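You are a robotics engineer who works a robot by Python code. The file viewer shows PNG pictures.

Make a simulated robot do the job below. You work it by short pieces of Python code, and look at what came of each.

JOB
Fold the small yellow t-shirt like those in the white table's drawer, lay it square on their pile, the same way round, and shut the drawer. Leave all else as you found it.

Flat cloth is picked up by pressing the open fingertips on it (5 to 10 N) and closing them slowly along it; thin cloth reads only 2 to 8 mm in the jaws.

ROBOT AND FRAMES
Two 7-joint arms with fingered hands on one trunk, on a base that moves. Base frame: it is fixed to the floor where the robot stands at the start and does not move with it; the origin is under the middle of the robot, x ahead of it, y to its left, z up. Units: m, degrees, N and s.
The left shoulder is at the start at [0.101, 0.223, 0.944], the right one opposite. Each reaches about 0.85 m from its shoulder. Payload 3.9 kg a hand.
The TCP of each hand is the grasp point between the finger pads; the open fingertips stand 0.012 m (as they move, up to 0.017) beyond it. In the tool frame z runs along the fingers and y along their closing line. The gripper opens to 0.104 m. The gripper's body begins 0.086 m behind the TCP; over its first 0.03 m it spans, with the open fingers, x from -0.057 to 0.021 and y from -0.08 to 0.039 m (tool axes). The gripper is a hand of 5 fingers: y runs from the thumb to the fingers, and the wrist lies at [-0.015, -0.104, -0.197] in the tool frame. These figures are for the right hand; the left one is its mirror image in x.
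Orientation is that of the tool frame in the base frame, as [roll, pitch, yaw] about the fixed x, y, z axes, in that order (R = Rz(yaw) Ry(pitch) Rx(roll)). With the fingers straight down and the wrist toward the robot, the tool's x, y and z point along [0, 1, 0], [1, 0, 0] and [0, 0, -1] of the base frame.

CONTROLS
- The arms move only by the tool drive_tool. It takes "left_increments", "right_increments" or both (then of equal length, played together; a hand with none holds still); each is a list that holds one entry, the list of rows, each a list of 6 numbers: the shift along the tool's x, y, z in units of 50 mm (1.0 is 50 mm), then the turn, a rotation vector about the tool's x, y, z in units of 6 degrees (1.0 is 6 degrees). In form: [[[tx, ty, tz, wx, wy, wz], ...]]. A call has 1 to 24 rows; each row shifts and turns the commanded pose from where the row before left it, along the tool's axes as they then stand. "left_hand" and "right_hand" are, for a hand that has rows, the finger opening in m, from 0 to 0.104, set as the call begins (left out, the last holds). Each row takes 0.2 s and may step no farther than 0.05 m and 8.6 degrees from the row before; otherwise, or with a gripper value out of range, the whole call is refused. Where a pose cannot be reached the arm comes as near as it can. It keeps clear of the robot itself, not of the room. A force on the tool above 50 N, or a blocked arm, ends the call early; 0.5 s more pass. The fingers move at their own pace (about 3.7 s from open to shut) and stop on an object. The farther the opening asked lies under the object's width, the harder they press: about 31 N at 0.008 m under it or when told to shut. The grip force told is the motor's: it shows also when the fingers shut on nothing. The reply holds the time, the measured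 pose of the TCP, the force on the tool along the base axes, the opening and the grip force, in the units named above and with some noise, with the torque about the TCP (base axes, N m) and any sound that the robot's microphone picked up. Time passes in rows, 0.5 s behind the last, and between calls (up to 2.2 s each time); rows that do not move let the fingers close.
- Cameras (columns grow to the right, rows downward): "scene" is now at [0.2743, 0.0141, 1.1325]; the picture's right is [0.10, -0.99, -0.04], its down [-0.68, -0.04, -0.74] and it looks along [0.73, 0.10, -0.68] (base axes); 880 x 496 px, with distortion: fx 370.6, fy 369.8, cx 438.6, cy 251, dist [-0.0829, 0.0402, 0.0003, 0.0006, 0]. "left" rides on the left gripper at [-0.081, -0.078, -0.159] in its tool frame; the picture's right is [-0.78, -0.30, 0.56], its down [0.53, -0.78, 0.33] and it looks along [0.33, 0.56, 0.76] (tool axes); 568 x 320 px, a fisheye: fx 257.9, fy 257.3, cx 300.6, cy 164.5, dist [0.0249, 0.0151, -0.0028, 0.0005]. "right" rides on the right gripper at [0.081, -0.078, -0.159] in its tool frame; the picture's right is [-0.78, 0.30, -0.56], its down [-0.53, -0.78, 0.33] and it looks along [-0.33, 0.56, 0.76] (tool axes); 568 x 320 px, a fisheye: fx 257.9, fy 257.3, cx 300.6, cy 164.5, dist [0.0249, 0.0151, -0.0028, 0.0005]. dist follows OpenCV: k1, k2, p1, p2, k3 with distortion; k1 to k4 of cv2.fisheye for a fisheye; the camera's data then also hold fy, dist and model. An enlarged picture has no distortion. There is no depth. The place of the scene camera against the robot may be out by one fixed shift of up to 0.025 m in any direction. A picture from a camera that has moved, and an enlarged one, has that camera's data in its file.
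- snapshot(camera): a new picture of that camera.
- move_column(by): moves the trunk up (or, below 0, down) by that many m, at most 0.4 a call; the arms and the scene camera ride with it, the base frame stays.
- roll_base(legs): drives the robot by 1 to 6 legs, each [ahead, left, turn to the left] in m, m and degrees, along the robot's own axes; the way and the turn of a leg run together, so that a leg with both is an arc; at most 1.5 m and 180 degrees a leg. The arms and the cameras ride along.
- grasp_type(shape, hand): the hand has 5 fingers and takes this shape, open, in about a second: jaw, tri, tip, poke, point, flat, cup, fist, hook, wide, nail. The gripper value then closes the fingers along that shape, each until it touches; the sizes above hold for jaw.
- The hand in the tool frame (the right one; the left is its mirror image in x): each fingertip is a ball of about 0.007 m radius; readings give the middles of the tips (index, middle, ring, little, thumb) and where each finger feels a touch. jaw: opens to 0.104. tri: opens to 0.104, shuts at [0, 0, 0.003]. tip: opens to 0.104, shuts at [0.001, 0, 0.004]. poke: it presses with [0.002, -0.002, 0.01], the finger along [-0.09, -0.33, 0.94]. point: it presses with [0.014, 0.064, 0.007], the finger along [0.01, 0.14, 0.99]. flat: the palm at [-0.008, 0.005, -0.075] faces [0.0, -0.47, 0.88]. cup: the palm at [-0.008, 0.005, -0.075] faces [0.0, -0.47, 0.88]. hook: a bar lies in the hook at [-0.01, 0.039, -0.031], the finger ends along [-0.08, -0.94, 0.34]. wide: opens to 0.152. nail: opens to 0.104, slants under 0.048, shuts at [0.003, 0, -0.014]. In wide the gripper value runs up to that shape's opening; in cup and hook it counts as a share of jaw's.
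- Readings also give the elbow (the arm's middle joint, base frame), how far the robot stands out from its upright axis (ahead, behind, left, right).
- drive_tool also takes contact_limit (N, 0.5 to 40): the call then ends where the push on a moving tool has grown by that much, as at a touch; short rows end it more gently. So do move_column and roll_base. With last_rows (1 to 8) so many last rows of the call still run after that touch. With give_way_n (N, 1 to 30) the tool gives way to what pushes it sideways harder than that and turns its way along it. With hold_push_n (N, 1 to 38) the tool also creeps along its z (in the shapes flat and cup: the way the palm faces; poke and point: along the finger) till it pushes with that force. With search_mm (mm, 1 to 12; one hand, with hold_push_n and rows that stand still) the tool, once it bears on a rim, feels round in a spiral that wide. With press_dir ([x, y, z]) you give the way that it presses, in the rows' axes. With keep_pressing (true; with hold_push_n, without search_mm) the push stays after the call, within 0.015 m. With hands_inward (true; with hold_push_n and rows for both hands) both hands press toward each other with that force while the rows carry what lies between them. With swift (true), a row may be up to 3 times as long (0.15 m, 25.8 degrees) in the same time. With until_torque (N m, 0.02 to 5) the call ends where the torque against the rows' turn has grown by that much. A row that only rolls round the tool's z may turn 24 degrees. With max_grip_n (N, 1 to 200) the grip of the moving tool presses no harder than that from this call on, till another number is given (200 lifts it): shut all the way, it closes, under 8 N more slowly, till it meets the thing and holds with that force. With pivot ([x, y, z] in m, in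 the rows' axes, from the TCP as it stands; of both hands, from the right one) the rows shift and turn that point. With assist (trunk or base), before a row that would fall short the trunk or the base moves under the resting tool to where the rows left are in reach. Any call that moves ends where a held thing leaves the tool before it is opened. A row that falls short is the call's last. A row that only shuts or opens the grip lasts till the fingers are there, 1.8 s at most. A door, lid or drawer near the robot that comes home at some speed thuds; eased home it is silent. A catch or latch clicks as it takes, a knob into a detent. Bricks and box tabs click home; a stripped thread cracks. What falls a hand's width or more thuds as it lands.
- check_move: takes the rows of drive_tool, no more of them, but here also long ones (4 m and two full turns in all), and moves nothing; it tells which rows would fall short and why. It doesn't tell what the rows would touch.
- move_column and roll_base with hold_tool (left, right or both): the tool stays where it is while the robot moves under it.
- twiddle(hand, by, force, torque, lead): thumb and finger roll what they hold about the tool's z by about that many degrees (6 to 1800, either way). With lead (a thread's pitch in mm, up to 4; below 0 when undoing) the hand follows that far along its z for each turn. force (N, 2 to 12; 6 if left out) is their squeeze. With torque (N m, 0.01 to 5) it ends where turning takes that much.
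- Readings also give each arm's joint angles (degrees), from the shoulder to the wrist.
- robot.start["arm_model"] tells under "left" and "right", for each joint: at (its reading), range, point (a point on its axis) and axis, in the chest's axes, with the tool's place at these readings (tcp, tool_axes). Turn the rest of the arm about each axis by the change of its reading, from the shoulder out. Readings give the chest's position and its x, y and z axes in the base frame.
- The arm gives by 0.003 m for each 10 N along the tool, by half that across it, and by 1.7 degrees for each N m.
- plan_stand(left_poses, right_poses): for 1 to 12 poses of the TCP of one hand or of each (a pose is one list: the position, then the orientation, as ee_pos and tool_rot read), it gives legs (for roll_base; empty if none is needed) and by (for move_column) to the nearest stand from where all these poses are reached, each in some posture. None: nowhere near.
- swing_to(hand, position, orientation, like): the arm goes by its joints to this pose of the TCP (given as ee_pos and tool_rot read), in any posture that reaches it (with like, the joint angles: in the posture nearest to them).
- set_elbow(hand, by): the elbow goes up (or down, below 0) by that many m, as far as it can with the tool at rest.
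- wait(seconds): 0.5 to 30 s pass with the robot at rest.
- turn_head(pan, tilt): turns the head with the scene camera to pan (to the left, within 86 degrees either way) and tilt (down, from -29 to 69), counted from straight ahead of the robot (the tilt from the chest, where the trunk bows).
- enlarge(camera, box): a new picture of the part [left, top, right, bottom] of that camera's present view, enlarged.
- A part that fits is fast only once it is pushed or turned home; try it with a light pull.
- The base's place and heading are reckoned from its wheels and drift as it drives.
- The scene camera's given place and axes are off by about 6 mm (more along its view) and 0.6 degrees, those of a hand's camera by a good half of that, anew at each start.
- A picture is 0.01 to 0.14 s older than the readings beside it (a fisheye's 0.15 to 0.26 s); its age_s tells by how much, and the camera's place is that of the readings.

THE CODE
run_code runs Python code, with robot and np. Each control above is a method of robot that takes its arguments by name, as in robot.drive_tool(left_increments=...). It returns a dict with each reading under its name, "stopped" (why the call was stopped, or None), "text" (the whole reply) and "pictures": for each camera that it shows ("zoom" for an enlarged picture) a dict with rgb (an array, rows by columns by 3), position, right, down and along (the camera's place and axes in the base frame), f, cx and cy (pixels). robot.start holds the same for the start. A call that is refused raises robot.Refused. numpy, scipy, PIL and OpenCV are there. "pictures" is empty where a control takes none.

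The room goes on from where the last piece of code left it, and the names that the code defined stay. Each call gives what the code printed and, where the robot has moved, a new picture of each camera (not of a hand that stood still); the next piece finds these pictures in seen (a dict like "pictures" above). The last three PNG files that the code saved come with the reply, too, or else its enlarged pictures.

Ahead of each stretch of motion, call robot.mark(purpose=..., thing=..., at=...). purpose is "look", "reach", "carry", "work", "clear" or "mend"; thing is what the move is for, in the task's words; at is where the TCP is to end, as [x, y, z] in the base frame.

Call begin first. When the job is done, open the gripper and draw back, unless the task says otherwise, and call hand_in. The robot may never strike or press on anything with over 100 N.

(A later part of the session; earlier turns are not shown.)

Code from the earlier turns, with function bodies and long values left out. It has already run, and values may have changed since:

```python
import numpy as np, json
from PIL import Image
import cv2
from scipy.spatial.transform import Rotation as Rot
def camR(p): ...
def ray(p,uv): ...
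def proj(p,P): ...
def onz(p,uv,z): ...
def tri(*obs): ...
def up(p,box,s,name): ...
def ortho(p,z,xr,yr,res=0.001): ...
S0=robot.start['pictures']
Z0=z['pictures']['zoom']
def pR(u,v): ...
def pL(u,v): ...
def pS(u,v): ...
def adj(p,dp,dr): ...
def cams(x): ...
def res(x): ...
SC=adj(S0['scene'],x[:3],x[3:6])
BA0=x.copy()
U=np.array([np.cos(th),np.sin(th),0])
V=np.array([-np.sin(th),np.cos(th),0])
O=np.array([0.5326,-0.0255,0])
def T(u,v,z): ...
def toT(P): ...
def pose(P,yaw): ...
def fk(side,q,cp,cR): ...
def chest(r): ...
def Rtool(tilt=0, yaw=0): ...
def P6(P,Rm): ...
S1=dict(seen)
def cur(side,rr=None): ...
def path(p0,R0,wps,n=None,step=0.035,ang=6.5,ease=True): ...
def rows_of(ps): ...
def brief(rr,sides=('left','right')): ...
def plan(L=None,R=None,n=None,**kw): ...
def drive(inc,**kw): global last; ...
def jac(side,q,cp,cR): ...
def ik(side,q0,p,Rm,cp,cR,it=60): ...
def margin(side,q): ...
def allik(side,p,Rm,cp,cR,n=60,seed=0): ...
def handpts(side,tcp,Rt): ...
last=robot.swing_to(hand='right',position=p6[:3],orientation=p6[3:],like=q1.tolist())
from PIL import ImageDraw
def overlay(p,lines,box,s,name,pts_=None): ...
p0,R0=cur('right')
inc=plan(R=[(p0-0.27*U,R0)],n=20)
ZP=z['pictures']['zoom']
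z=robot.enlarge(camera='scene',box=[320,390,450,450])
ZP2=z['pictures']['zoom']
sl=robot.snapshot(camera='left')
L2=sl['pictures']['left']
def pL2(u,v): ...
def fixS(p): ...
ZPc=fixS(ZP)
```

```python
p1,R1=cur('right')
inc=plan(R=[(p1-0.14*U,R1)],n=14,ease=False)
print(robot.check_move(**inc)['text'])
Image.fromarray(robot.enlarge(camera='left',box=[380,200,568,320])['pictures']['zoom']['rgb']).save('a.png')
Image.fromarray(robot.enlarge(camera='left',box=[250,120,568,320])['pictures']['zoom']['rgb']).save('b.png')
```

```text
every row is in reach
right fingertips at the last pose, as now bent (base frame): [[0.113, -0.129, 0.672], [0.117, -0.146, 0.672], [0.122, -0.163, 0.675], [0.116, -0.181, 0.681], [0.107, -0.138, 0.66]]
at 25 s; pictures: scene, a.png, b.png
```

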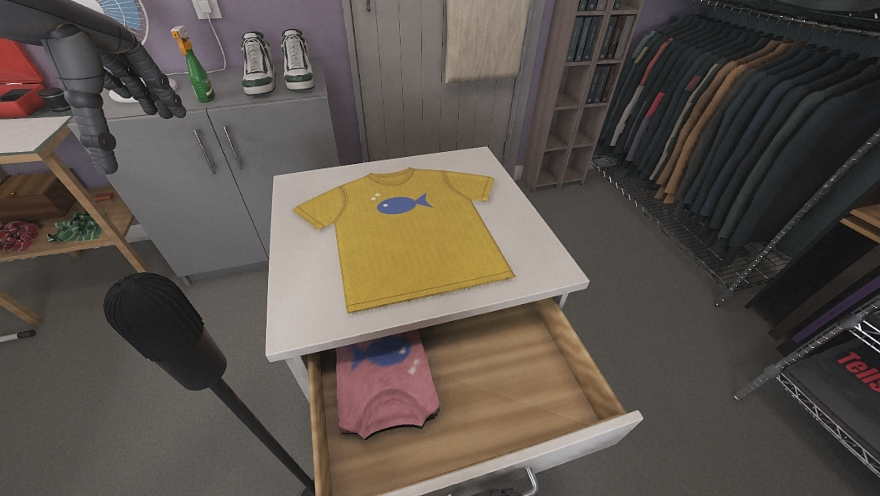

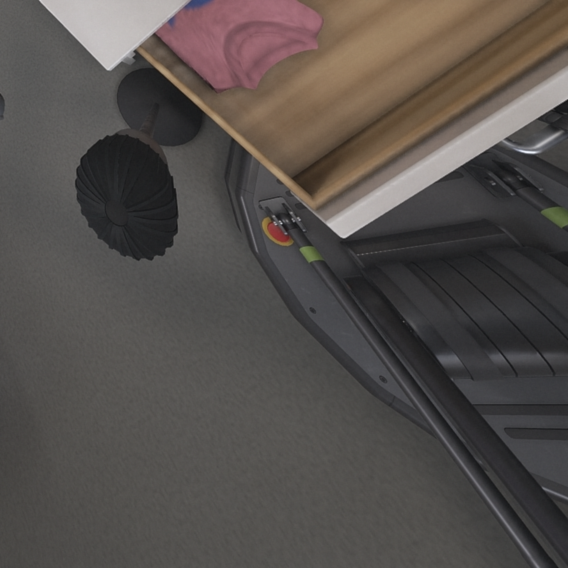

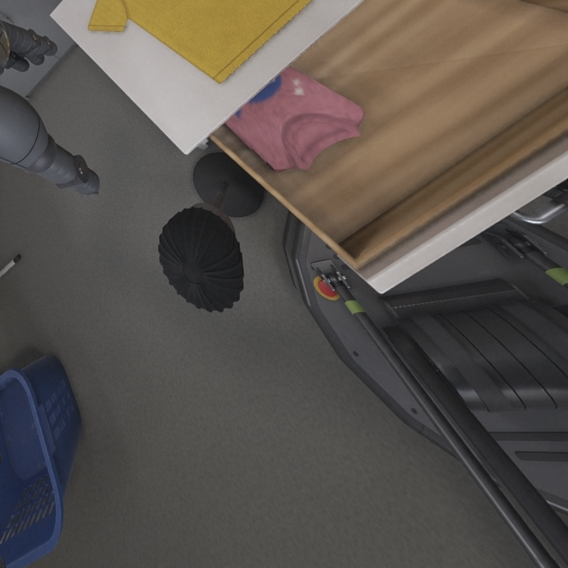

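```python
robot.mark(purpose='work',thing='drawer',at=(p1-0.125*U).tolist())
inc=plan(R=[(p1-0.125*U,R1)],n=12,ease=False)
drive(inc,contact_limit=10)
```

```text
t 29.0 stopped stopped in row 8 (right hand): the force on the tool changed by as much as was asked; the commanded pose now lies on the row's line, as far along as the tool got base [0.0007, -0.0012, 0.1] chest [-0.0073, 0.0012, 1.1307]
  right T [-0.3535  0.0099  0.6679] rot [119.8, 1.6, 106.3] F [9.9, 3.5, -1.1] gap 0.0 gf 30.7 elbowT [-0.6031 -0.2387  0.868 ] q [2.4, 41.1, -96.4, 94.8, -107.8, -88.3, 124.7]
  | right_touch: [[0.0068, 0.0032, -0.005], [-0.0095, -0.0009, -0.0029], [-0.028, 0.0014, -0.0031], [-0.0428, 0.0023, -0.0096], [0.0009, -0.0082, -0.0066]]
  | right joints allow a turn about the tool's z of: [60.0, -90.0]
  | stopped in row 8 (right hand): the force on the tool changed by as much as was asked; the commanded pose now lies on the row's line, as far along as the tool got
at 29 s; pictures: scene, right
```

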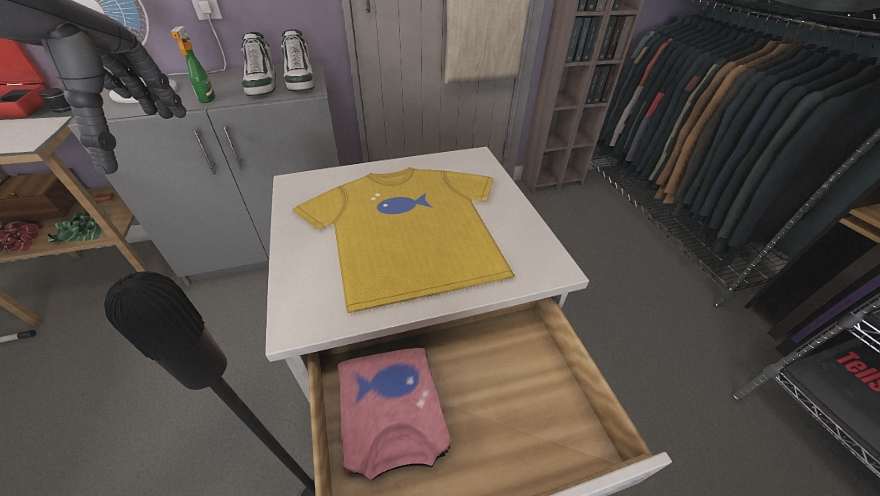

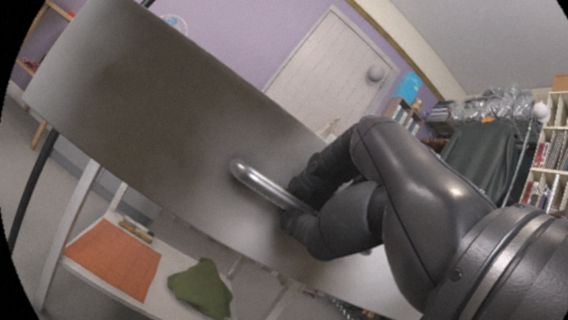

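```python
S3=dict(seen)
ZP=robot.enlarge(camera='scene',box=[300,335,490,490])['pictures']['zoom']
L3=robot.snapshot(camera='left')['pictures']['left']
def orthoT(p,z,ur,vr,res=0.001):
    us=np.arange(ur[1],ur[0],-res); vs=np.arange(vr[1],vr[0],-res)
    A,B=np.meshgrid(us,vs,indexing='ij'); P=O+A[...,None]*U+B[...,None]*V; P[...,2]=z
    uv=proj(p,P.reshape(-1,3)).reshape(len(us),len(vs),2).astype(np.float32)
    return cv2.remap(p['rgb'],uv[...,0],uv[...,1],cv2.INTER_CUBIC)
def grid(img,ur,vr,res,step=0.05):
    im=Image.fromarray(img); d=ImageDraw.Draw(im,'RGBA')
    for u in np.arange(np.ceil(ur[0]/step)*step,ur[1],step):
        y=(ur[1]-u)/res; d.line([(0,y),(im.width,y)],fill=(0,255,255,70)); d.text((2,y),'%.2f'%u,fill=(255,0,0,255))
    for v in np.arange(np.ceil(vr[0]/step)*step,vr[1],step):
        x=(vr[1]-v)/res; d.line([(x,0),(x,im.height)],fill=(0,255,255,70)); d.text((x+2,2),'%.2f'%v,fill=(255,0,0,255))
    return im
def top(p,z,ur,vr,res=0.0005,step=0.05): return grid(orthoT(p,z,ur,vr,res),ur,vr,res,step)
def hcat(ims):
    W=sum(i.width for i in ims); o=Image.new('RGB',(W,max(i.height for i in ims))); x=0
    for i in ims: o.paste(i,(x,0)); x+=i.width
    return o
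ur,vr=(-0.26,0.08),(-0.02,0.29)
hcat([top(fixS(ZP),0.656,ur,vr),top(L3,0.656,ur,vr)]).save('a.png')
Image.fromarray(ZP['rgb']).save('b.png')
Image.fromarray(robot.enlarge(camera='scene',box=[330,430,470,490])['pictures']['zoom']['rgb']).save('c.png')
```

```text
at 29 s; pictures: a.png, b.png, c.png
```

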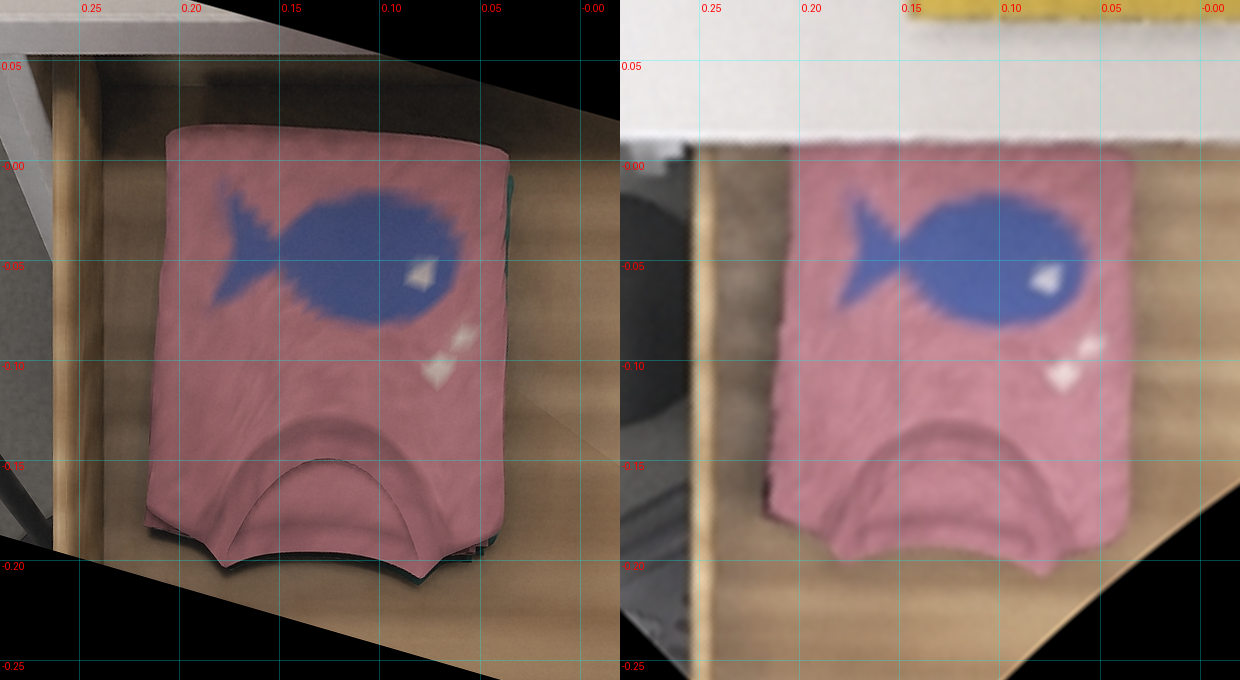

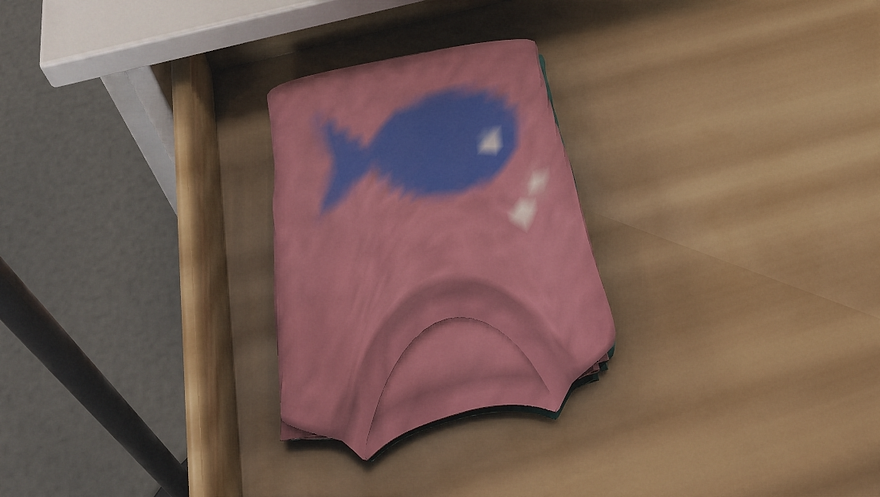

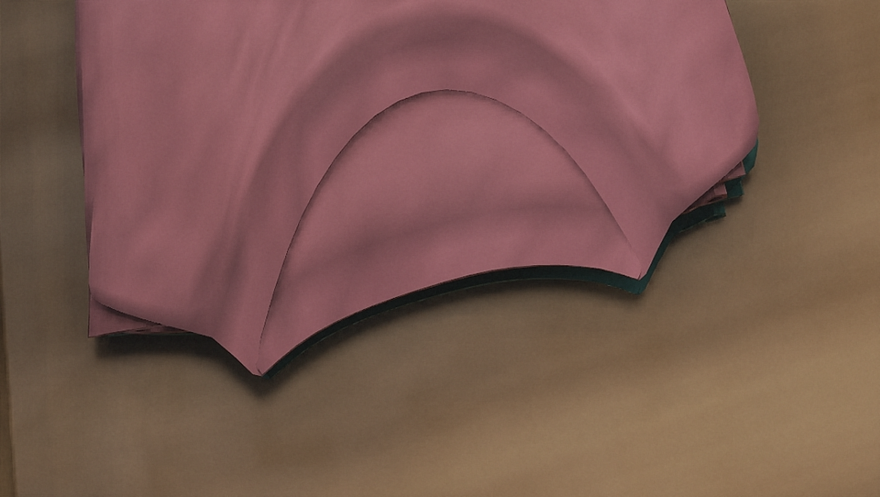

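```python
ims=[]
for box in ([500,270,568,320],[440,200,568,320],[470,120,568,320]):
    q=robot.enlarge(camera='left',box=box)['pictures']['zoom']
    im=Image.fromarray(q['rgb']); d=ImageDraw.Draw(im)
    for xx in (0.1,0.05,0,-0.05,-0.1,-0.15):
        Q=np.array([[xx,y,0.73] for y in np.linspace(-0.15,0.15,7)])
        if ((Q-q['position'])@q['along']).min()>0.02:
            uv=proj(q,Q); d.line([tuple(a) for a in uv],fill=(255,0,0)); d.text(tuple(uv[-1]),str(xx),fill=(255,255,0))
    ims.append(im); print(q['f'],q['cx'],q['cy'],onz(q,(567,567),0.73))
hcat(ims).save('a.png')
for back in (0.10,0.15,0.2,0.25):
  for lat in (0,0.08):
    p1,R1=cur('right')
    inc=plan(R=[(p1-back*U+lat*V,R1)],n=10,ease=False)
    print(back,lat,robot.check_move(**inc)['text'].split('\n')[0])
```

```text
353.3 -190.0 -190.0 [0.0291 0.1683 0.73  ]
285.2 -43.7 -43.7 [0.0292 0.1683 0.73  ]
236.0 61.8 61.8 [0.0293 0.1683 0.73  ]
0.1 0 every row is in reach
0.1 0.08 right hand would fall short: row 10 (row 10: the arm would meet the robot's body; short by 0.013 m and 0.0 degrees; no clear posture reaches the last pose from here; it does with the base 0.071 m ahead and 0.071 to the left; it does with the tool turned by [2.0, 12.0, 9.0] degrees about the base axes; with assist the robot looks for a place from which the rows are in reach)
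0.15 0 every row is in reach
0.15 0.08 right hand would fall short: row 10 (row 10: the arm would meet the robot's body; short by 0.01 m and 0.0 degrees; the last pose is in reach with the trunk moved by 0.05 m; with assist the robot looks for a place from which the rows are in reach)
0.2 0 every row is in reach
0.2 0.08 right hand would fall short: row 9, 10 (row 9: the arm would meet the robot's body; short by 0.015 m and 0.0 degrees; no clear posture reaches the last pose from here; it does with the base 0.071 m ahead and 0.071 to the left; it does with the tool turned by [4.0, 23.0, 18.0] degrees about the base axes; with assist the robot looks for a place from which the rows are in reach)
0.25 0 every row is in reach
0.25 0.08 right hand would fall short: row 8, 9, 10 (row 8: the arm would meet the robot's body; short by 0.021 m and 0.0 degrees; no clear posture reaches the last pose from here; it does with the base 0.0 m ahead and 0.1 to the left; it does with the tool turned by [14.0, 4.0, 26.0] degrees about the base axes; with assist the robot looks for a place from which the rows are in reach)
at 29 s; pictures: scene, a.png
```

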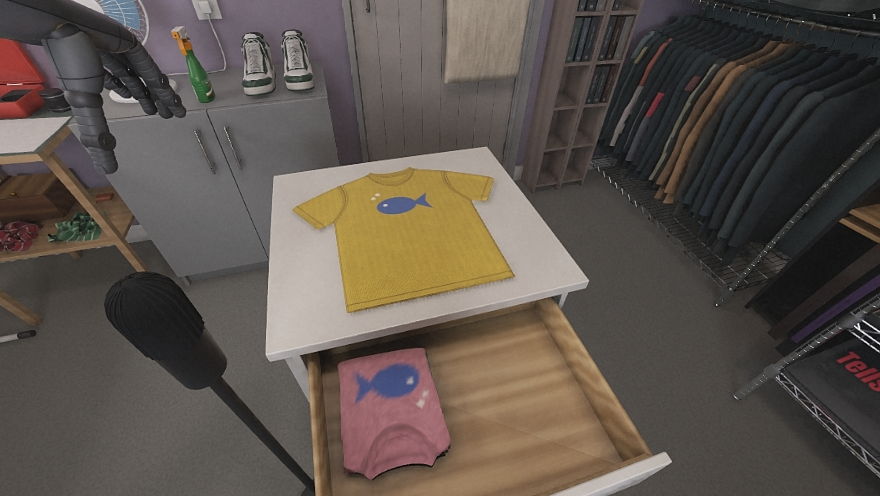

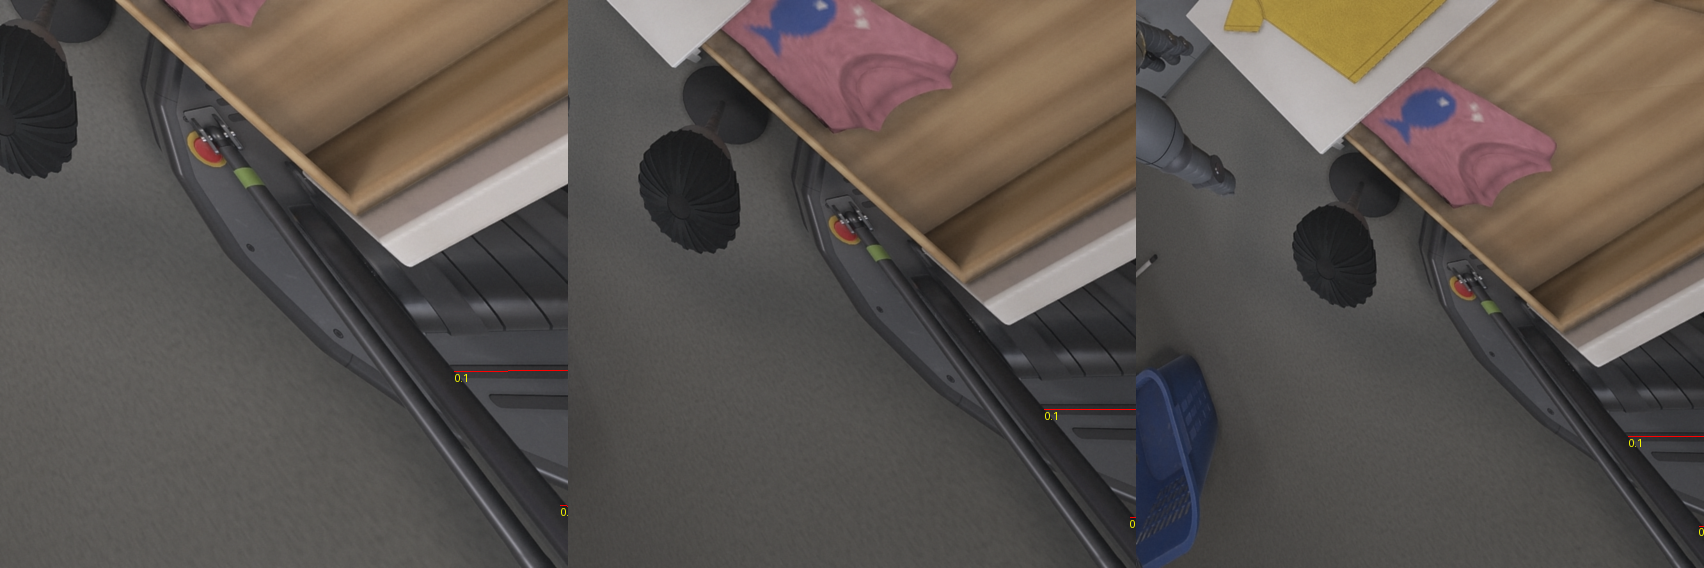

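```python
p1,R1=cur('right')
Rb=Rtool(60,-16.2)
for zc in (0.62,0.68,0.74,0.80):
    camoff=Rb@np.array([0.081,-0.078,-0.159])
    start=np.array([0.06,0.0,zc])-camoff
    ps=[(p1,R1),(start,Rb)]+[(start+np.array([-0.01*k,0,0]),Rb) for k in range(1,24)]
    t=robot.check_move(right_increments=[rows_of(ps)])['text'].split('\n')[0]
    print(zc,t[:260])
```

```text
0.62 right hand would fall short: row 15, 16, 17, 18, 19, 20, 21, 22, 23, 24 (row 15: the arm would meet the robot's body; short by 0.006 m and 0.0 degrees; no clear posture reaches the last pose from here; it does with the base 0.0 m ahead and 0.1 to the left; it 
0.68 right hand would fall short: row 10, 11, 12, 13, 14, 15, 16, 17, 18, 19, 20, 21, 22, 23, 24 (row 10: the arm would meet the robot's body; short by 0.01 m and 0.0 degrees; no clear posture reaches the last pose from here; it does with the base 0.071 m ahead and
0.74 right hand would fall short: row 4, 5, 6, 7, 8, 9, 10, 11, 12, 13, 14, 15, 16, 17, 18, 19, 20, 21, 22, 23, 24 (row 4: the arm would meet the robot's body; short by 0.01 m and 0.0 degrees; no clear posture reaches the last pose from here; it does with the base 
0.8 right hand would fall short: row 1, 2, 3, 4, 5, 6, 7, 8, 9, 10, 11, 12, 13, 14, 15, 16, 17, 18, 19, 20, 21, 22, 23, 24 (row 1: the arm would meet the robot's body; short by 0.056 m and 6.0 degrees; no clear posture reaches the last pose from here; it does with
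at 29 s; pictures: scene
```

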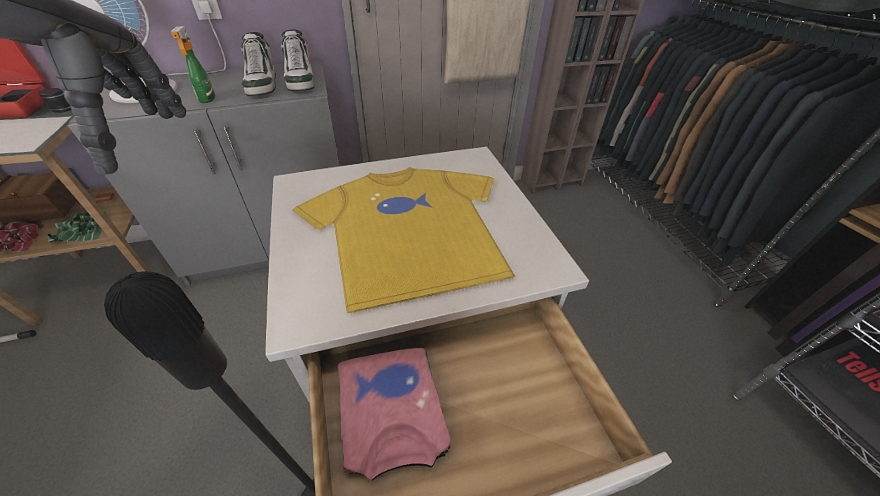

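```python
p1,R1=cur('right')
goal=T(-0.024,0.010,0.6705)
robot.mark(purpose='work',thing='drawer',at=goal.tolist())
drive(plan(R=[(goal,Rtool(60))],n=24),give_way_n=8)
```

```text
t 34.2 stopped None base [0.001, -0.0011, 0.1] chest [-0.0097, 0.0009, 1.1308]
  right T [-0.0351  0.0111  0.6576] rot [122.8, -1.1, 106.1] F [-14.2, -5.4, 7.1] gap 0.0 gf 30.7 elbowT [-0.4374 -0.1807  0.844 ] q [28.5, 20.9, -80.6, 72.1, -87.4, -56.4, 132.1]
  | right_touch: [[0.0065, 0.0017, -0.0259], [-0.0137, 0.0162, -0.0005], -, [-0.0476, 0.004, -0.0269], [-0.0002, -0.0093, -0.0254]]
  | right joints allow a turn about the tool's z of: [120.0, -290.0]
at 34 s; pictures: scene, right
```

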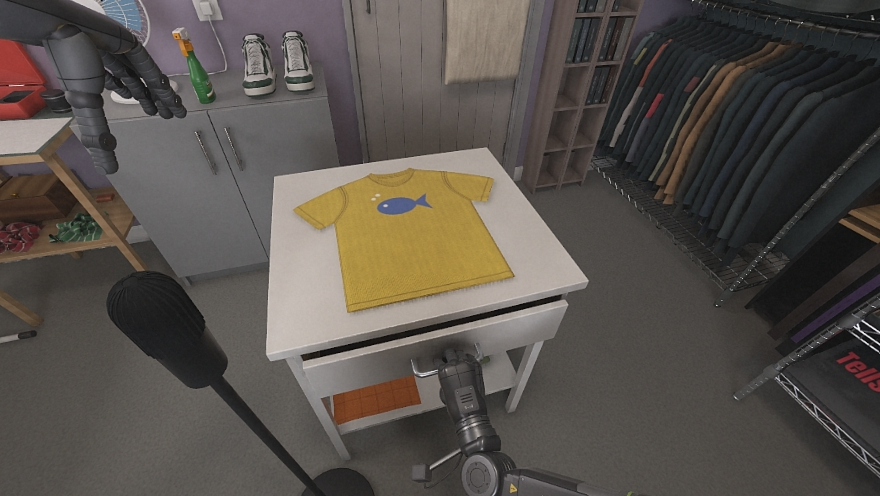

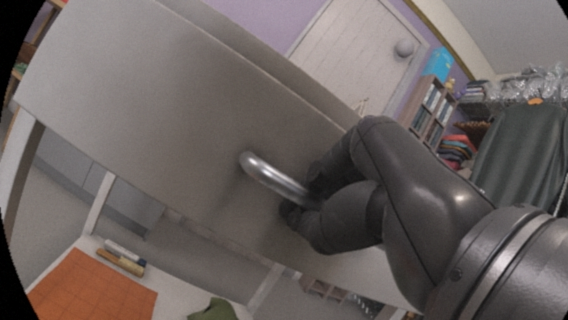

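```python
# how well does a minimum-norm follower predict the real elbow?
def follow(side,q0,ps,cp,cR):
    q=np.array(q0,float); out=[]
    for p_,Rm in ps:
        q,e,P=ik(side,q,p_,Rm,cp,cR,it=25); out.append((q.copy(),e,P,p_,Rm))
    return out
cp,cR=chest(last)
qa=[33.1,20.9,-87.0,71.7,-84.7,-61.2,132.1]; a,b,_=fk('right',qa,cp,cR)
print(follow('right',qa,path(a,b,[(a-0.264*U,b)],n=20),cp,cR)[-1][0],'real [8.7, 39.0, -94.1, 95.4, -102.3, -82.4, 124.6]')
qa=[26.9,37.8,-86.2,110.3,-70.4,-64.2,105.8]; a,b,_=fk('right',qa,cp,cR)
print(follow('right',qa,path(a,b,[(T(-0.0252,0.0104,0.6722),Rtool(60))],n=20),cp,cR)[-1][0],'real [33.0, 21.1, -86.9, 72.2, -84.6, -61.2, 132.3]')
# shelf front and legs
sc=fixS(S1['scene'])
print('leg feet',toT(onz(sc,(511,411),0)),toT(onz(sc,(345,459),0)))
for zz_ in (0.2,0.25,0.3): print(zz_,toT(onz(sc,(430,408),zz_)),toT(onz(sc,(513,384),zz_)),toT(onz(sc,(340,430),zz_)))
# shirt outline
top(SC,0.764,(0.0,0.54),(-0.31,0.31),0.0005).save('a.png')
top(Z0 if False else adj(Z0,BA0[:3],BA0[3:6]),0.764,(0.0,0.54),(-0.31,0.31),0.0005).save('a.png')
```

```text
[  10.8957   39.2574  -97.257    96.4481 -100.1937  -83.9636  124.1008] real [8.7, 39.0, -94.1, 95.4, -102.3, -82.4, 124.6]
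[ 33.3433  20.6255 -87.0537  71.1447 -84.3666 -61.0281 132.8221] real [33.0, 21.1, -86.9, 72.2, -84.6, -61.2, 132.3]
leg feet [ 0.0499 -0.2875  0.    ] [0.0513 0.2982 0.    ]
0.2 [0.0622 0.0078 0.2   ] [ 0.0634 -0.2656  0.2   ] [0.069  0.2767 0.2   ]
0.25 [0.0426 0.0131 0.25  ] [ 0.0438 -0.248   0.25  ] [0.0491 0.27   0.25  ]
0.3 [0.023  0.0185 0.3   ] [ 0.0241 -0.2303  0.3   ] [0.0291 0.2633 0.3   ]
at 34 s; pictures: a.png
```

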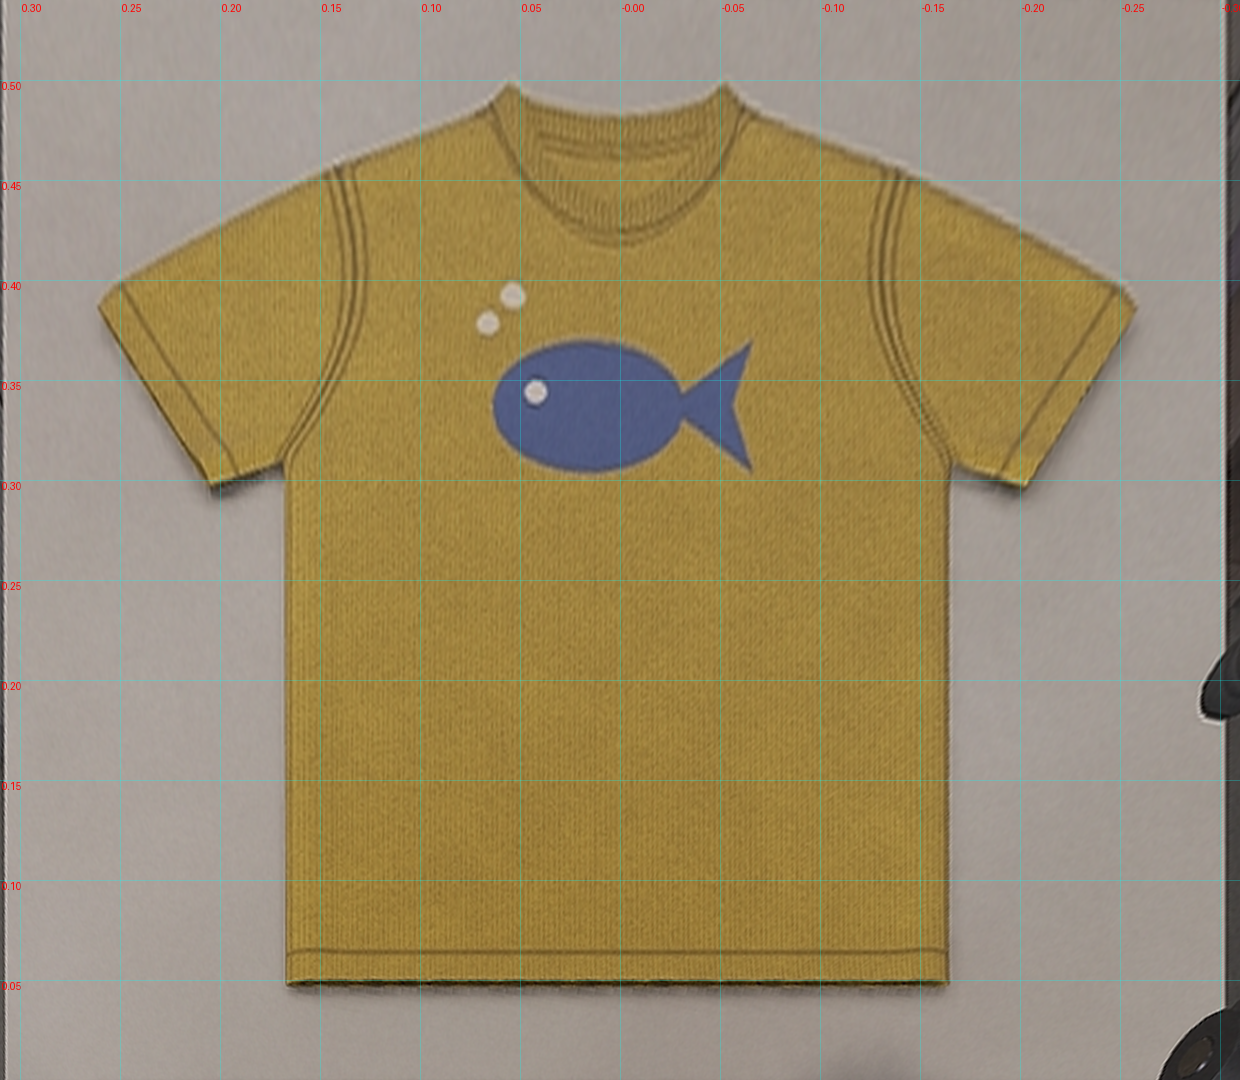

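```python
def Rhand(side,yaw,lean=0,tilt=0):
    s=1 if side=='left' else -1
    return Rtool(0,yaw)@Rot.from_euler('y',s*lean,degrees=True).as_matrix()@Rot.from_euler('x',-tilt,degrees=True).as_matrix()
print(Rhand('left',0,0,20)-Rtool(20))
def chest_at(u0,v0,hd,tr):
    x=np.interp(tr,[-0.086,0,0.16,0.3],[0.10,0.0658,-0.006,-0.03]); z=np.interp(tr,[-0.086,0,0.16,0.3],[0.865,0.9563,1.1305,1.275]); pit=np.interp(tr,[-0.086,0,0.16,0.3],[27,18.95,4.56,0])
    Rz=Rot.from_euler('z',16.2+hd,degrees=True).as_matrix()
    return T(u0,v0,0)+Rz@np.array([x,0,z]), Rz@Rot.from_euler('y',pit,degrees=True).as_matrix()
def segd(a,b,c,d):
    A=np.linspace(a,b,12);B=np.linspace(c,d,12); return np.linalg.norm(A[:,None]-B[None],axis=2).min()
def caps(side,P,p_,Rm):
    sx=1 if side=='right' else -1
    cam=p_+Rm@np.array([sx*0.081,-0.078,-0.159])
    return [(P[1],P[3],0.062),(P[3],P[5],0.052),(P[5],p_+Rm@np.array([-sx*0.017,0,-0.07]),0.048),(cam,cam,0.025)]
MIC=(np.array([0.353,0.272,0.88]),np.array([0.353,0.272,1.025]),0.038)
def capd(A,B): return min(segd(a[0],a[1],b[0],b[1])-a[2]-b[2] for a in A for b in B)
def sim(stand,seqL,seqR,qL,qR,verbose=False,n=30):
    cp,cR=chest_at(*stand) if len(stand)==4 else stand
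    out={}
    for sd,seq,q in (('left',seqL,qL),('right',seqR,qR)):
        if q is None: continue
        a,b,_=fk(sd,q,cp,cR); ps=[]
        for w in seq:
            ps+=path(a,b,[w],n=5,ease=False)[1:]; a,b=w
        out[sd]=follow(sd,q,ps,cp,cR)
    head=[(cp+cR@np.array([0.04,0,0.2]),cp+cR@np.array([0.06,0,0.2]),0.1)]
    res=[]
    for l,r_ in zip(out['left'],out['right']):
        CL=caps('left',*l[2:]);CR=caps('right',*r_[2:])
        res.append([l[1],r_[1],margin('left',l[0]),margin('right',r_[0]),capd(CL,CR),capd(CL,[MIC]),capd(CR[1:]+CL[1:],head),l[0][3],r_[0][3]])
    res=np.array(res)
    if verbose:
        for i in range(4,len(res),5): print(res[i].round(3),'qL',out['left'][i][0].round(),'qR',out['right'][i][0].round(),'elL',toT(out['left'][i][2][3]).round(2))
    return res,out
qL=np.array(last['left_joint angles']); qR0=np.array([85,35,-85,105,50,-65,60.])
def op1(yl,ll,yr,lr,vh=-0.27,vF=0.09):
    RL=Rhand('left',yl,ll);RR=Rhand('right',yr,lr)
    RLh=Rhand('left',yl,ll+15);RRh=Rhand('right',yr,lr+10)
    L=[(T(0.45,-0.087,0.86),RL),(T(0.455,-0.087,0.77),RL),(T(0.44,-0.17,0.95),RLh),(T(0.425,vh,1.13),RLh),(T(0.425,(vh+vF)/2,0.95),RLh),(T(0.425,vF,0.78),RL)]
    R=[(T(0.065,-0.087,0.86),RR),(T(0.065,-0.087,0.77),RR),(T(0.05,-0.17,0.95),RRh),(T(0.035,vh,1.13),RRh),(T(0.035,(vh+vF)/2,0.95),RRh),(T(0.035,vF,0.78),RR)]
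    return L,R
for stand in [(-0.26,-0.10,-20,0.16),(-0.26,-0.16,-20,0.16),(-0.26,-0.16,-30,0.16),(-0.26,-0.16,-10,0.16)]:
    print(stand); res,out=sim(stand,*op1(-70,20,70,0),qL,qR0,True)
```

```text
[[ 0.  0. -0.]
 [ 0.  0.  0.]
 [ 0. -0.  0.]]
(-0.26, -0.1, -20, 0.16)
[  0.      0.     60.439  30.695   0.155   0.112   0.212  71.555 113.305] qL [ 70.  39. -61.  72.  68. -55. -31.] qR [ 86.  14. -95. 113.  71. -51.  13.] elL [0.14 0.2  1.03]
[  0.      0.     58.322  36.011   0.16    0.115   0.278  62.469 107.167] qL [ 63.  35. -62.  62.  67. -45. -37.] qR [  76.   13. -102.  107.   61.  -44.   11.] elL [0.13 0.18 0.99]
[  0.      0.     53.505  15.226   0.139   0.137   0.143  80.468 128.774] qL [ 78.  32. -65.  80.  47. -61. -15.] qR [ 98.  29. -89. 129.  77. -56.  12.] elL [0.16 0.15 1.05]
[  0.      0.     34.369  24.485   0.139   0.167   0.091  58.595 119.515] qL [ 99.  11. -62.  59.  53. -75. -19.] qR [114.  45. -71. 120. 116. -72. -11.] elL [0.16 0.03 1.17]
[  0.      0.     51.772  17.573   0.139   0.103   0.105  92.228 126.427] qL [ 74.  45. -62.  92.  51. -61. -17.] qR [104.  13. -93. 126.  70. -54.  29.] elL [0.14 0.22 1.05]
[ 0.     0.    68.486  4.737  0.11   0.035  0.223 75.514 91.466] qL [ 55.  60. -60.  76.  88. -41. -53.] qR [  80.  -18. -108.   91.   56.  -45.   34.] elL [0.07 0.31 1.02]
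(-0.26, -0.16, -20, 0.16)
[  0.      0.     60.67   26.119   0.139   0.14    0.204  74.413 107.608] qL [ 67.  47. -58.  74.  73. -54. -36.] qR [ 85.   3. -95. 108.  68. -52.  19.] elL [0.13 0.18 1.03]
[  0.      0.     63.584  25.728   0.16    0.146   0.266  65.584 101.571] qL [ 60.  42. -59.  66.  73. -45. -43.] qR [  76.    3. -102.  102.   59.  -46.   17.] elL [0.12 0.16 0.99]
[  0.      0.     54.108  18.785   0.139   0.169   0.12   86.68  125.215] qL [ 75.  40. -61.  87.  50. -61. -18.] qR [ 97.  17. -88. 125.  72. -59.  21.] elL [0.15 0.14 1.05]
[  0.      0.     37.434  24.091   0.139   0.218   0.043  69.921 119.909] qL [ 97.  21. -60.  70.  55. -78. -19.] qR [113.  34. -69. 120. 110. -72.   0.] elL [0.17 0.03 1.15]
[  0.      0.     48.496  24.085   0.093   0.123   0.098  95.504 119.915] qL [ 71.  53. -58.  96.  56. -59. -22.] qR [103.   2. -92. 120.  68. -57.  34.] elL [0.12 0.21 1.05]
[ 0.     0.045 66.532  0.     0.085  0.056  0.239 71.682 79.932] qL [ 52.  65. -56.  72.  97. -43. -65.] qR [  71.  -23. -103.   80.   55.  -50.   26.] elL [0.06 0.27 1.03]
(-0.26, -0.16, -30, 0.16)
[  0.      0.     59.167  16.782   0.116   0.149   0.199  84.833 100.759] qL [ 60.  64. -55.  85.  75. -50. -31.] qR [ 85.  -6. -95. 101.  74. -51.  10.] elL [0.14 0.2  1.05]
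[ 0.     0.    67.252 16.362  0.16   0.154  0.255 76.748 94.788] qL [ 53.  59. -57.  77.  74. -40. -35.] qR [  76.   -7. -104.   95.   67.  -44.    7.] elL [0.14 0.18 1.01]
[  0.      0.     47.155  25.628   0.139   0.182   0.121  96.845 118.372] qL [ 69.  56. -57.  97.  50. -62. -13.] qR [ 97.   8. -88. 118.  76. -56.  12.] elL [0.17 0.15 1.05]
[  0.      0.     31.568  31.04    0.139   0.234   0.038  81.808 112.96 ] qL [ 94.  36. -56.  82.  54. -83. -15.] qR [111.  24. -69. 113. 110. -71.  -7.] elL [0.21 0.03 1.14]
[  0.      0.     39.64   16.98    0.064   0.134   0.099 104.36  114.208] qL [ 63.  70. -53. 104.  57. -56. -16.] qR [103.  -6. -92. 114.  72. -53.  26.] elL [0.13 0.22 1.07]
[ 0.     0.109 50.407  0.     0.095  0.084  0.271 79.481 76.651] qL [ 42.  82. -59.  79. 114. -31. -69.] qR [ 56. -23. -97.  77.  49. -60.  10.] elL [0.08 0.27 1.09]
(-0.26, -0.16, -10, 0.16)
[  0.      0.     52.816  29.278   0.146   0.14    0.205  61.054 114.722] qL [ 73.  30. -61.  61.  73. -55. -44.] qR [ 84.  13. -94. 115.  62. -55.  28.] elL [0.11 0.15 1.03]
[  0.      0.     48.099  35.376   0.151   0.15    0.273  50.429 108.551] qL [ 66.  25. -61.  50.  75. -46. -53.] qR [  75.   12. -101.  109.   51.  -48.   27.] elL [0.1  0.13 0.99]
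[  0.      0.     48.34   11.698   0.139   0.162   0.122  74.83  132.302] qL [ 80.  25. -66.  75.  53. -57. -24.] qR [ 97.  26. -88. 132.  68. -62.  29.] elL [0.12 0.12 1.06]
[  0.      0.     29.233  17.438   0.139   0.213   0.05   55.419 126.562] qL [100.   6. -63.  55.  59. -71. -25.] qR [115.  44. -68. 127. 110. -73.   7.] elL [0.13 0.01 1.17]
[  0.      0.     57.506  17.999   0.121   0.116   0.096  85.088 126.001] qL [ 76.  38. -63.  85.  57. -57. -27.] qR [103.  10. -92. 126.  64. -61.  42.] elL [0.1  0.19 1.05]
[ 0.     0.    58.548  2.887  0.079  0.057  0.225 60.548 85.474] qL [ 61.  47. -58.  61.  92. -49. -69.] qR [  80.  -20. -107.   85.   53.  -47.   41.] elL [0.05 0.24 1.01]
at 34 s; pictures: none, as the robot has not moved
```

```python
cp,cR=chest(last)
p1,R1=cur('right'); hz=R1[:,2]
wps=[(p1-0.05*hz,R1),(T(-0.15,0.0,0.78),Rhand('right',10,0,35)),(np.array([0.32,0.0,0.90]),Rhand('right',45))]
ps=path(p1-0.012*hz,R1,wps,n=17)
ps=[(p1-0.012*hz*k/6,R1) for k in range(6)]+ps
inc={'right_increments':[rows_of(ps)]}
print(len(ps)-1,robot.check_move(**inc)['text'])
for q,e,P,p_,Rm in follow('right',last['right_joint angles'],ps,cp,cR)[::3]:
    H_=np.array([toT(h) for h in handpts('right',p_,Rm)])
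    print(q.round(),round(e,3),toT(p_).round(3),H_[:,0].max().round(3),P[3].round(2))
```

```text
23 every row is in reach
right fingertips at the last pose, as now bent (base frame): [[0.322, 0.0, 0.894], [0.338, -0.008, 0.895], [0.35, -0.017, 0.898], [0.366, -0.019, 0.908], [0.328, -0.005, 0.894]]
[ 29.  21. -81.  72. -87. -56. 132.] 0.0 [-0.035  0.011  0.658] 0.014 [ 0.16 -0.32  0.84]
[ 28.  22. -81.  73. -87. -56. 131.] 0.0 [-0.04   0.011  0.661] 0.009 [ 0.16 -0.32  0.84]
[ 28.  22. -80.  75. -87. -57. 130.] 0.0 [-0.045  0.011  0.664] 0.004 [ 0.15 -0.33  0.84]
[ 24.  32. -79.  95. -79. -55. 117.] 0.0 [-0.093  0.009  0.7  ] -0.038 [ 0.13 -0.38  0.86]
[ 27.  46. -78. 121. -48. -50.  91.] 0.0 [-0.138 -0.001  0.76 ] -0.067 [ 0.13 -0.44  0.91]
[ 43.  53. -82. 137. -12. -53.  67.] 0.0 [-0.17   0.009  0.815] -0.085 [ 0.16 -0.47  0.97]
[ 63.  51. -84. 142.  23. -59.  52.] 0.0 [-0.191  0.033  0.86 ] -0.098 [ 0.22 -0.46  1.01]
[ 76.  42. -84. 138.  48. -64.  43.] 0.0 [-0.198  0.063  0.888] -0.103 [ 0.27 -0.43  1.05]
at 34 s; pictures: scene
```

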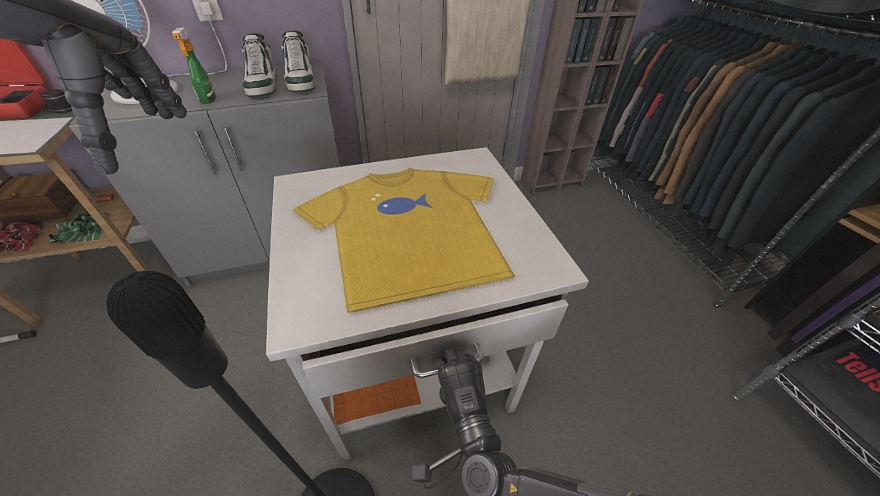

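```python
wps=[(p1-0.055*hz,R1),(T(-0.14,0.0,0.78),Rhand('right',10,0,35)),(np.array([0.345,-0.01,0.90]),Rhand('right',40))]
ps=path(p1-0.012*hz,R1,wps,n=17)
ps=[(p1-0.012*hz*k/7,R1) for k in range(7)]+ps
robot.mark(purpose='clear',thing='drawer handle',at=[0.345,-0.01,0.90])
drive({'right_increments':[rows_of(ps)]},right_hand=0.04)
robot.mark(purpose='reach',thing='yellow t-shirt',at=T(0.455,-0.087,0.77).tolist())
last=robot.set_elbow(hand='left',by=0.11); brief(last)
```

```text
t 39.5 stopped None base [0.001, -0.0011, 0.1] chest [-0.0061, 0.0012, 1.131]
  right T [-0.1662  0.0645  0.8961] rot [-179.7, -0.3, 145.7] F [-0.1, 0.1, -0.1] gap 0.0393 gf 0.0 elbowT [-0.332  -0.3019  1.073 ] q [82.2, 37.7, -84.4, 130.3, 58.7, -65.1, 40.2]
  | right joints allow a turn about the tool's z of: [120.0, -210.0]
t 41.2 stopped None base [0.001, -0.0011, 0.1] chest [-0.0066, 0.0007, 1.1302]
  left T [0.0376 0.3176 1.1377] rot [-179.8, 0.4, 90.1] F [0.2, 0.0, -0.1] gap 0.1037 gf 0.1 elbowT [-0.209  0.609  1.246] q [138.7, 61.1, -106.5, 106.4, 90.8, -79.2, 45.0]
  right T [-0.1664  0.0644  0.896 ] rot [-179.9, -0.3, 145.7] F [0.3, 0.3, 0.4] gap 0.0393 gf 0.0 elbowT [-0.332  -0.3019  1.072 ] q [82.2, 37.8, -84.3, 130.3, 58.7, -65.1, 40.2]
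at 41 s; pictures: scene, right
```

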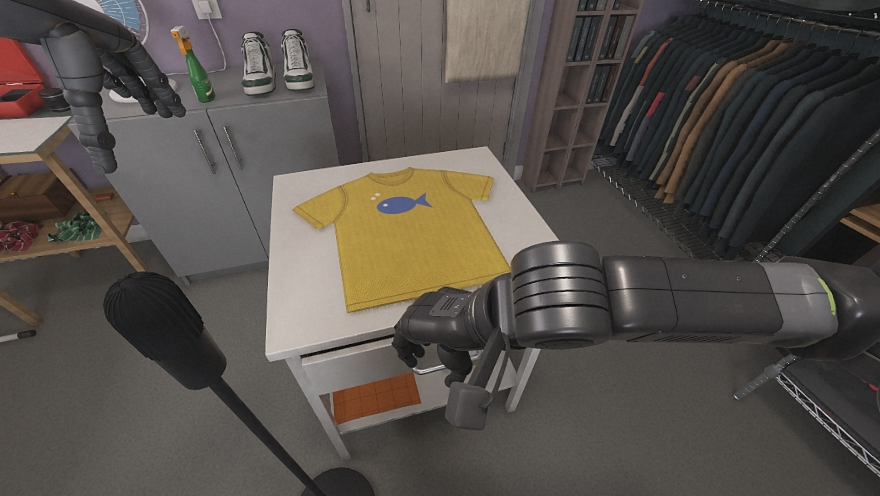

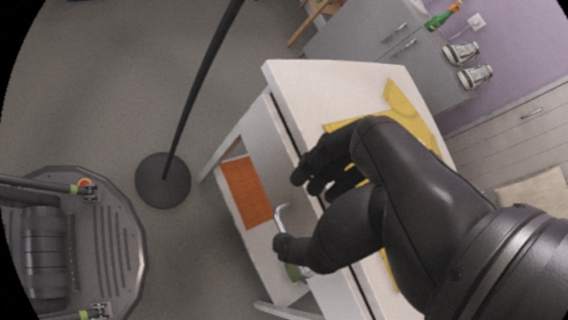

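```python
p=seen['right']
for uv in [(146,255),(137,215),(120,188),(90,168),(50,165),(135,305)]:
    print(uv,[ (onz(p,uv,zz_)[:2].round(3), np.linalg.norm(onz(p,uv,zz_)[:2]).round(3)) for zz_ in (0.05,0.2)])
print(T(-0.45,-0.06,0),T(-0.265,-0.11,0))
```

```text
(146, 255) [(array([ 0.255, -0.015]), np.float64(0.256)), (array([ 0.253, -0.017]), np.float64(0.254))]
(137, 215) [(array([0.236, 0.132]), np.float64(0.27)), (array([0.237, 0.108]), np.float64(0.26))]
(120, 188) [(array([0.175, 0.235]), np.float64(0.293)), (array([0.185, 0.195]), np.float64(0.269))]
(90, 168) [(array([0.056, 0.312]), np.float64(0.318)), (array([0.084, 0.261]), np.float64(0.275))]
(50, 165) [(array([-0.105,  0.324]), np.float64(0.341)), (array([-0.053,  0.271]), np.float64(0.276))]
(135, 305) [(array([ 0.188, -0.188]), np.float64(0.266)), (array([ 0.196, -0.164]), np.float64(0.256))]
[ 0.1172 -0.2087  0.    ] [ 0.3088 -0.2051  0.    ]
at 41 s; pictures: none, as the robot has not moved
```

```python
last=robot.roll_base(legs=[[0.105,-0.215,4.0],[0.19,-0.013,0]]); brief(last)
print(toT([*last['robot x, y, heading'][:2],0]))
last=robot.turn_head(pan=8,tilt=52)
```

```text
t 44.7 stopped None base [0.3012, -0.2059, 4.0] chest [0.2946, -0.2051, 1.1303]
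  left T [0.2596 0.0727 1.1365] rot [-179.7, 0.4, 93.9] F [0.2, 0.2, 0.0] gap 0.1037 gf 0.0 elbowT [-0.0082  0.3466  1.245 ] q [138.4, 61.1, -106.3, 106.3, 90.7, -79.2, 44.9]
  right T [ 0.072  -0.1941  0.8957] rot [-179.8, -0.4, 149.5] F [0.0, 0.0, 0.1] gap 0.0393 gf 0.0 elbowT [-0.0696 -0.5707  1.072 ] q [82.2, 37.8, -84.3, 130.3, 58.7, -65.1, 40.2]
[-0.2725 -0.1087  0.    ]
at 46 s; pictures: scene, right, left
```

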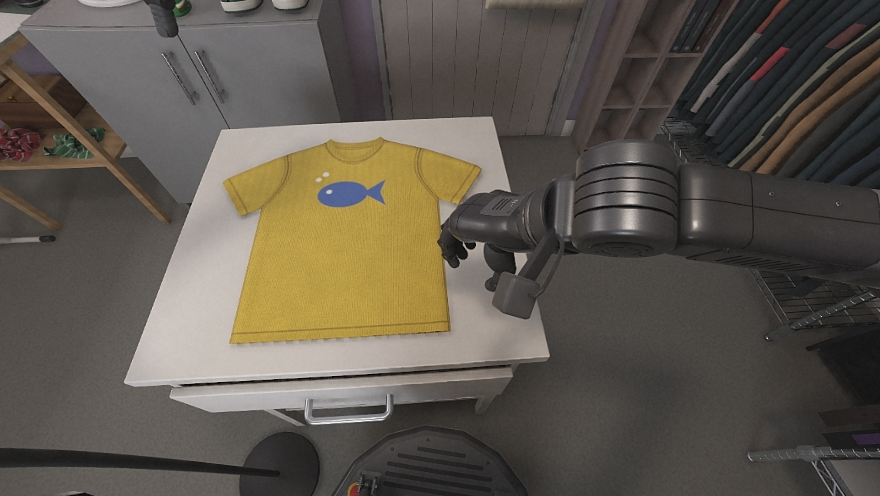

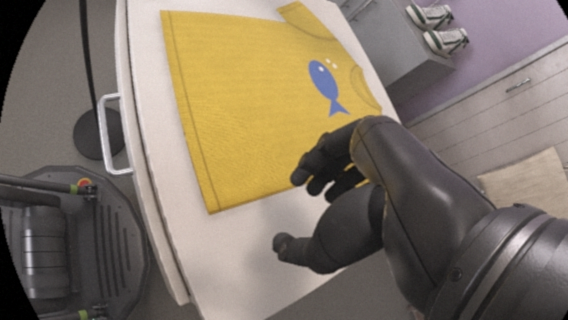

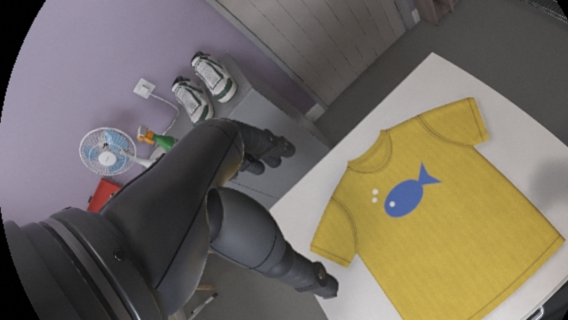

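```python
S4=dict(seen)
def fixS(p,hd=None):
    hd=last['robot x, y, heading'][2] if hd is None else hd
    dr=camR(p).T@(camR(S0['scene'])@BA0[3:6]); return adj(p,Rot.from_euler('z',hd,degrees=True).apply(BA0[:3]),dr)
def fixH(p,sd):
    i=6 if sd=='left' else 12; M=camR(p).T@camR(S0[sd]); return adj(p,M@BA0[i:i+3],M@BA0[i+3:i+6])
def fix(pics,c): return fixS(pics[c]) if c=='scene' else fixH(pics[c],c)
ur,vr=(-0.05,0.6),(-0.34,0.34)
hcat([top(fix(S4,c),0.763,ur,vr,0.001) for c in ('scene','left','right')]).save('a.png')
# measure shift by matching the yellow mask with the start's
def ymask(img):
    a=img.astype(float); return ((a[...,0]-a[...,2])/(a[...,0]+a[...,2]+10)>0.2)&((a[...,1]-a[...,2])/(a[...,1]+a[...,2]+10)>0.17)
REF=orthoT(SC,0.763,ur,vr,0.001)
def feat(img):
    a=img.astype(np.float32); return cv2.GaussianBlur(np.clip((a[...,0]-a[...,2])/(a[...,0]+a[...,2]+10),-0.3,0.35),(0,0),2)
for c in ('scene','left','right'):
    img=orthoT(fix(S4,c),0.763,ur,vr,0.001)
    m=cv2.dilate(ymask(REF).astype(np.uint8),np.ones((31,31),np.uint8))
    bad=cv2.dilate(((img.astype(int).sum(2)<230)).astype(np.uint8),np.ones((21,21),np.uint8))
    W=np.eye(2,3,dtype=np.float32)
    cc,W=cv2.findTransformECC(feat(REF),feat(img),W,cv2.MOTION_EUCLIDEAN,(3,100,1e-6),(m*(1-bad)).astype(np.uint8),5)
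    ctr=np.array([340,330,1.]); d=W@ctr-ctr[:2]
    print(c,round(cc,3),'du',-d[1],'dv',-d[0],'ang',-np.degrees(np.arctan2(W[1,0],W[0,0])))
```

```text
scene 0.995 du -1.7982024028897285 dv 1.4898436702787876 ang -0.23407473
left 0.994 du -2.815271608531475 dv -1.0317454375326633 ang -0.050695695
right 0.976 du -6.3593151699751616 dv -1.6393075147643685 ang 0.2793342
at 46 s; pictures: none, as the robot has not moved
```

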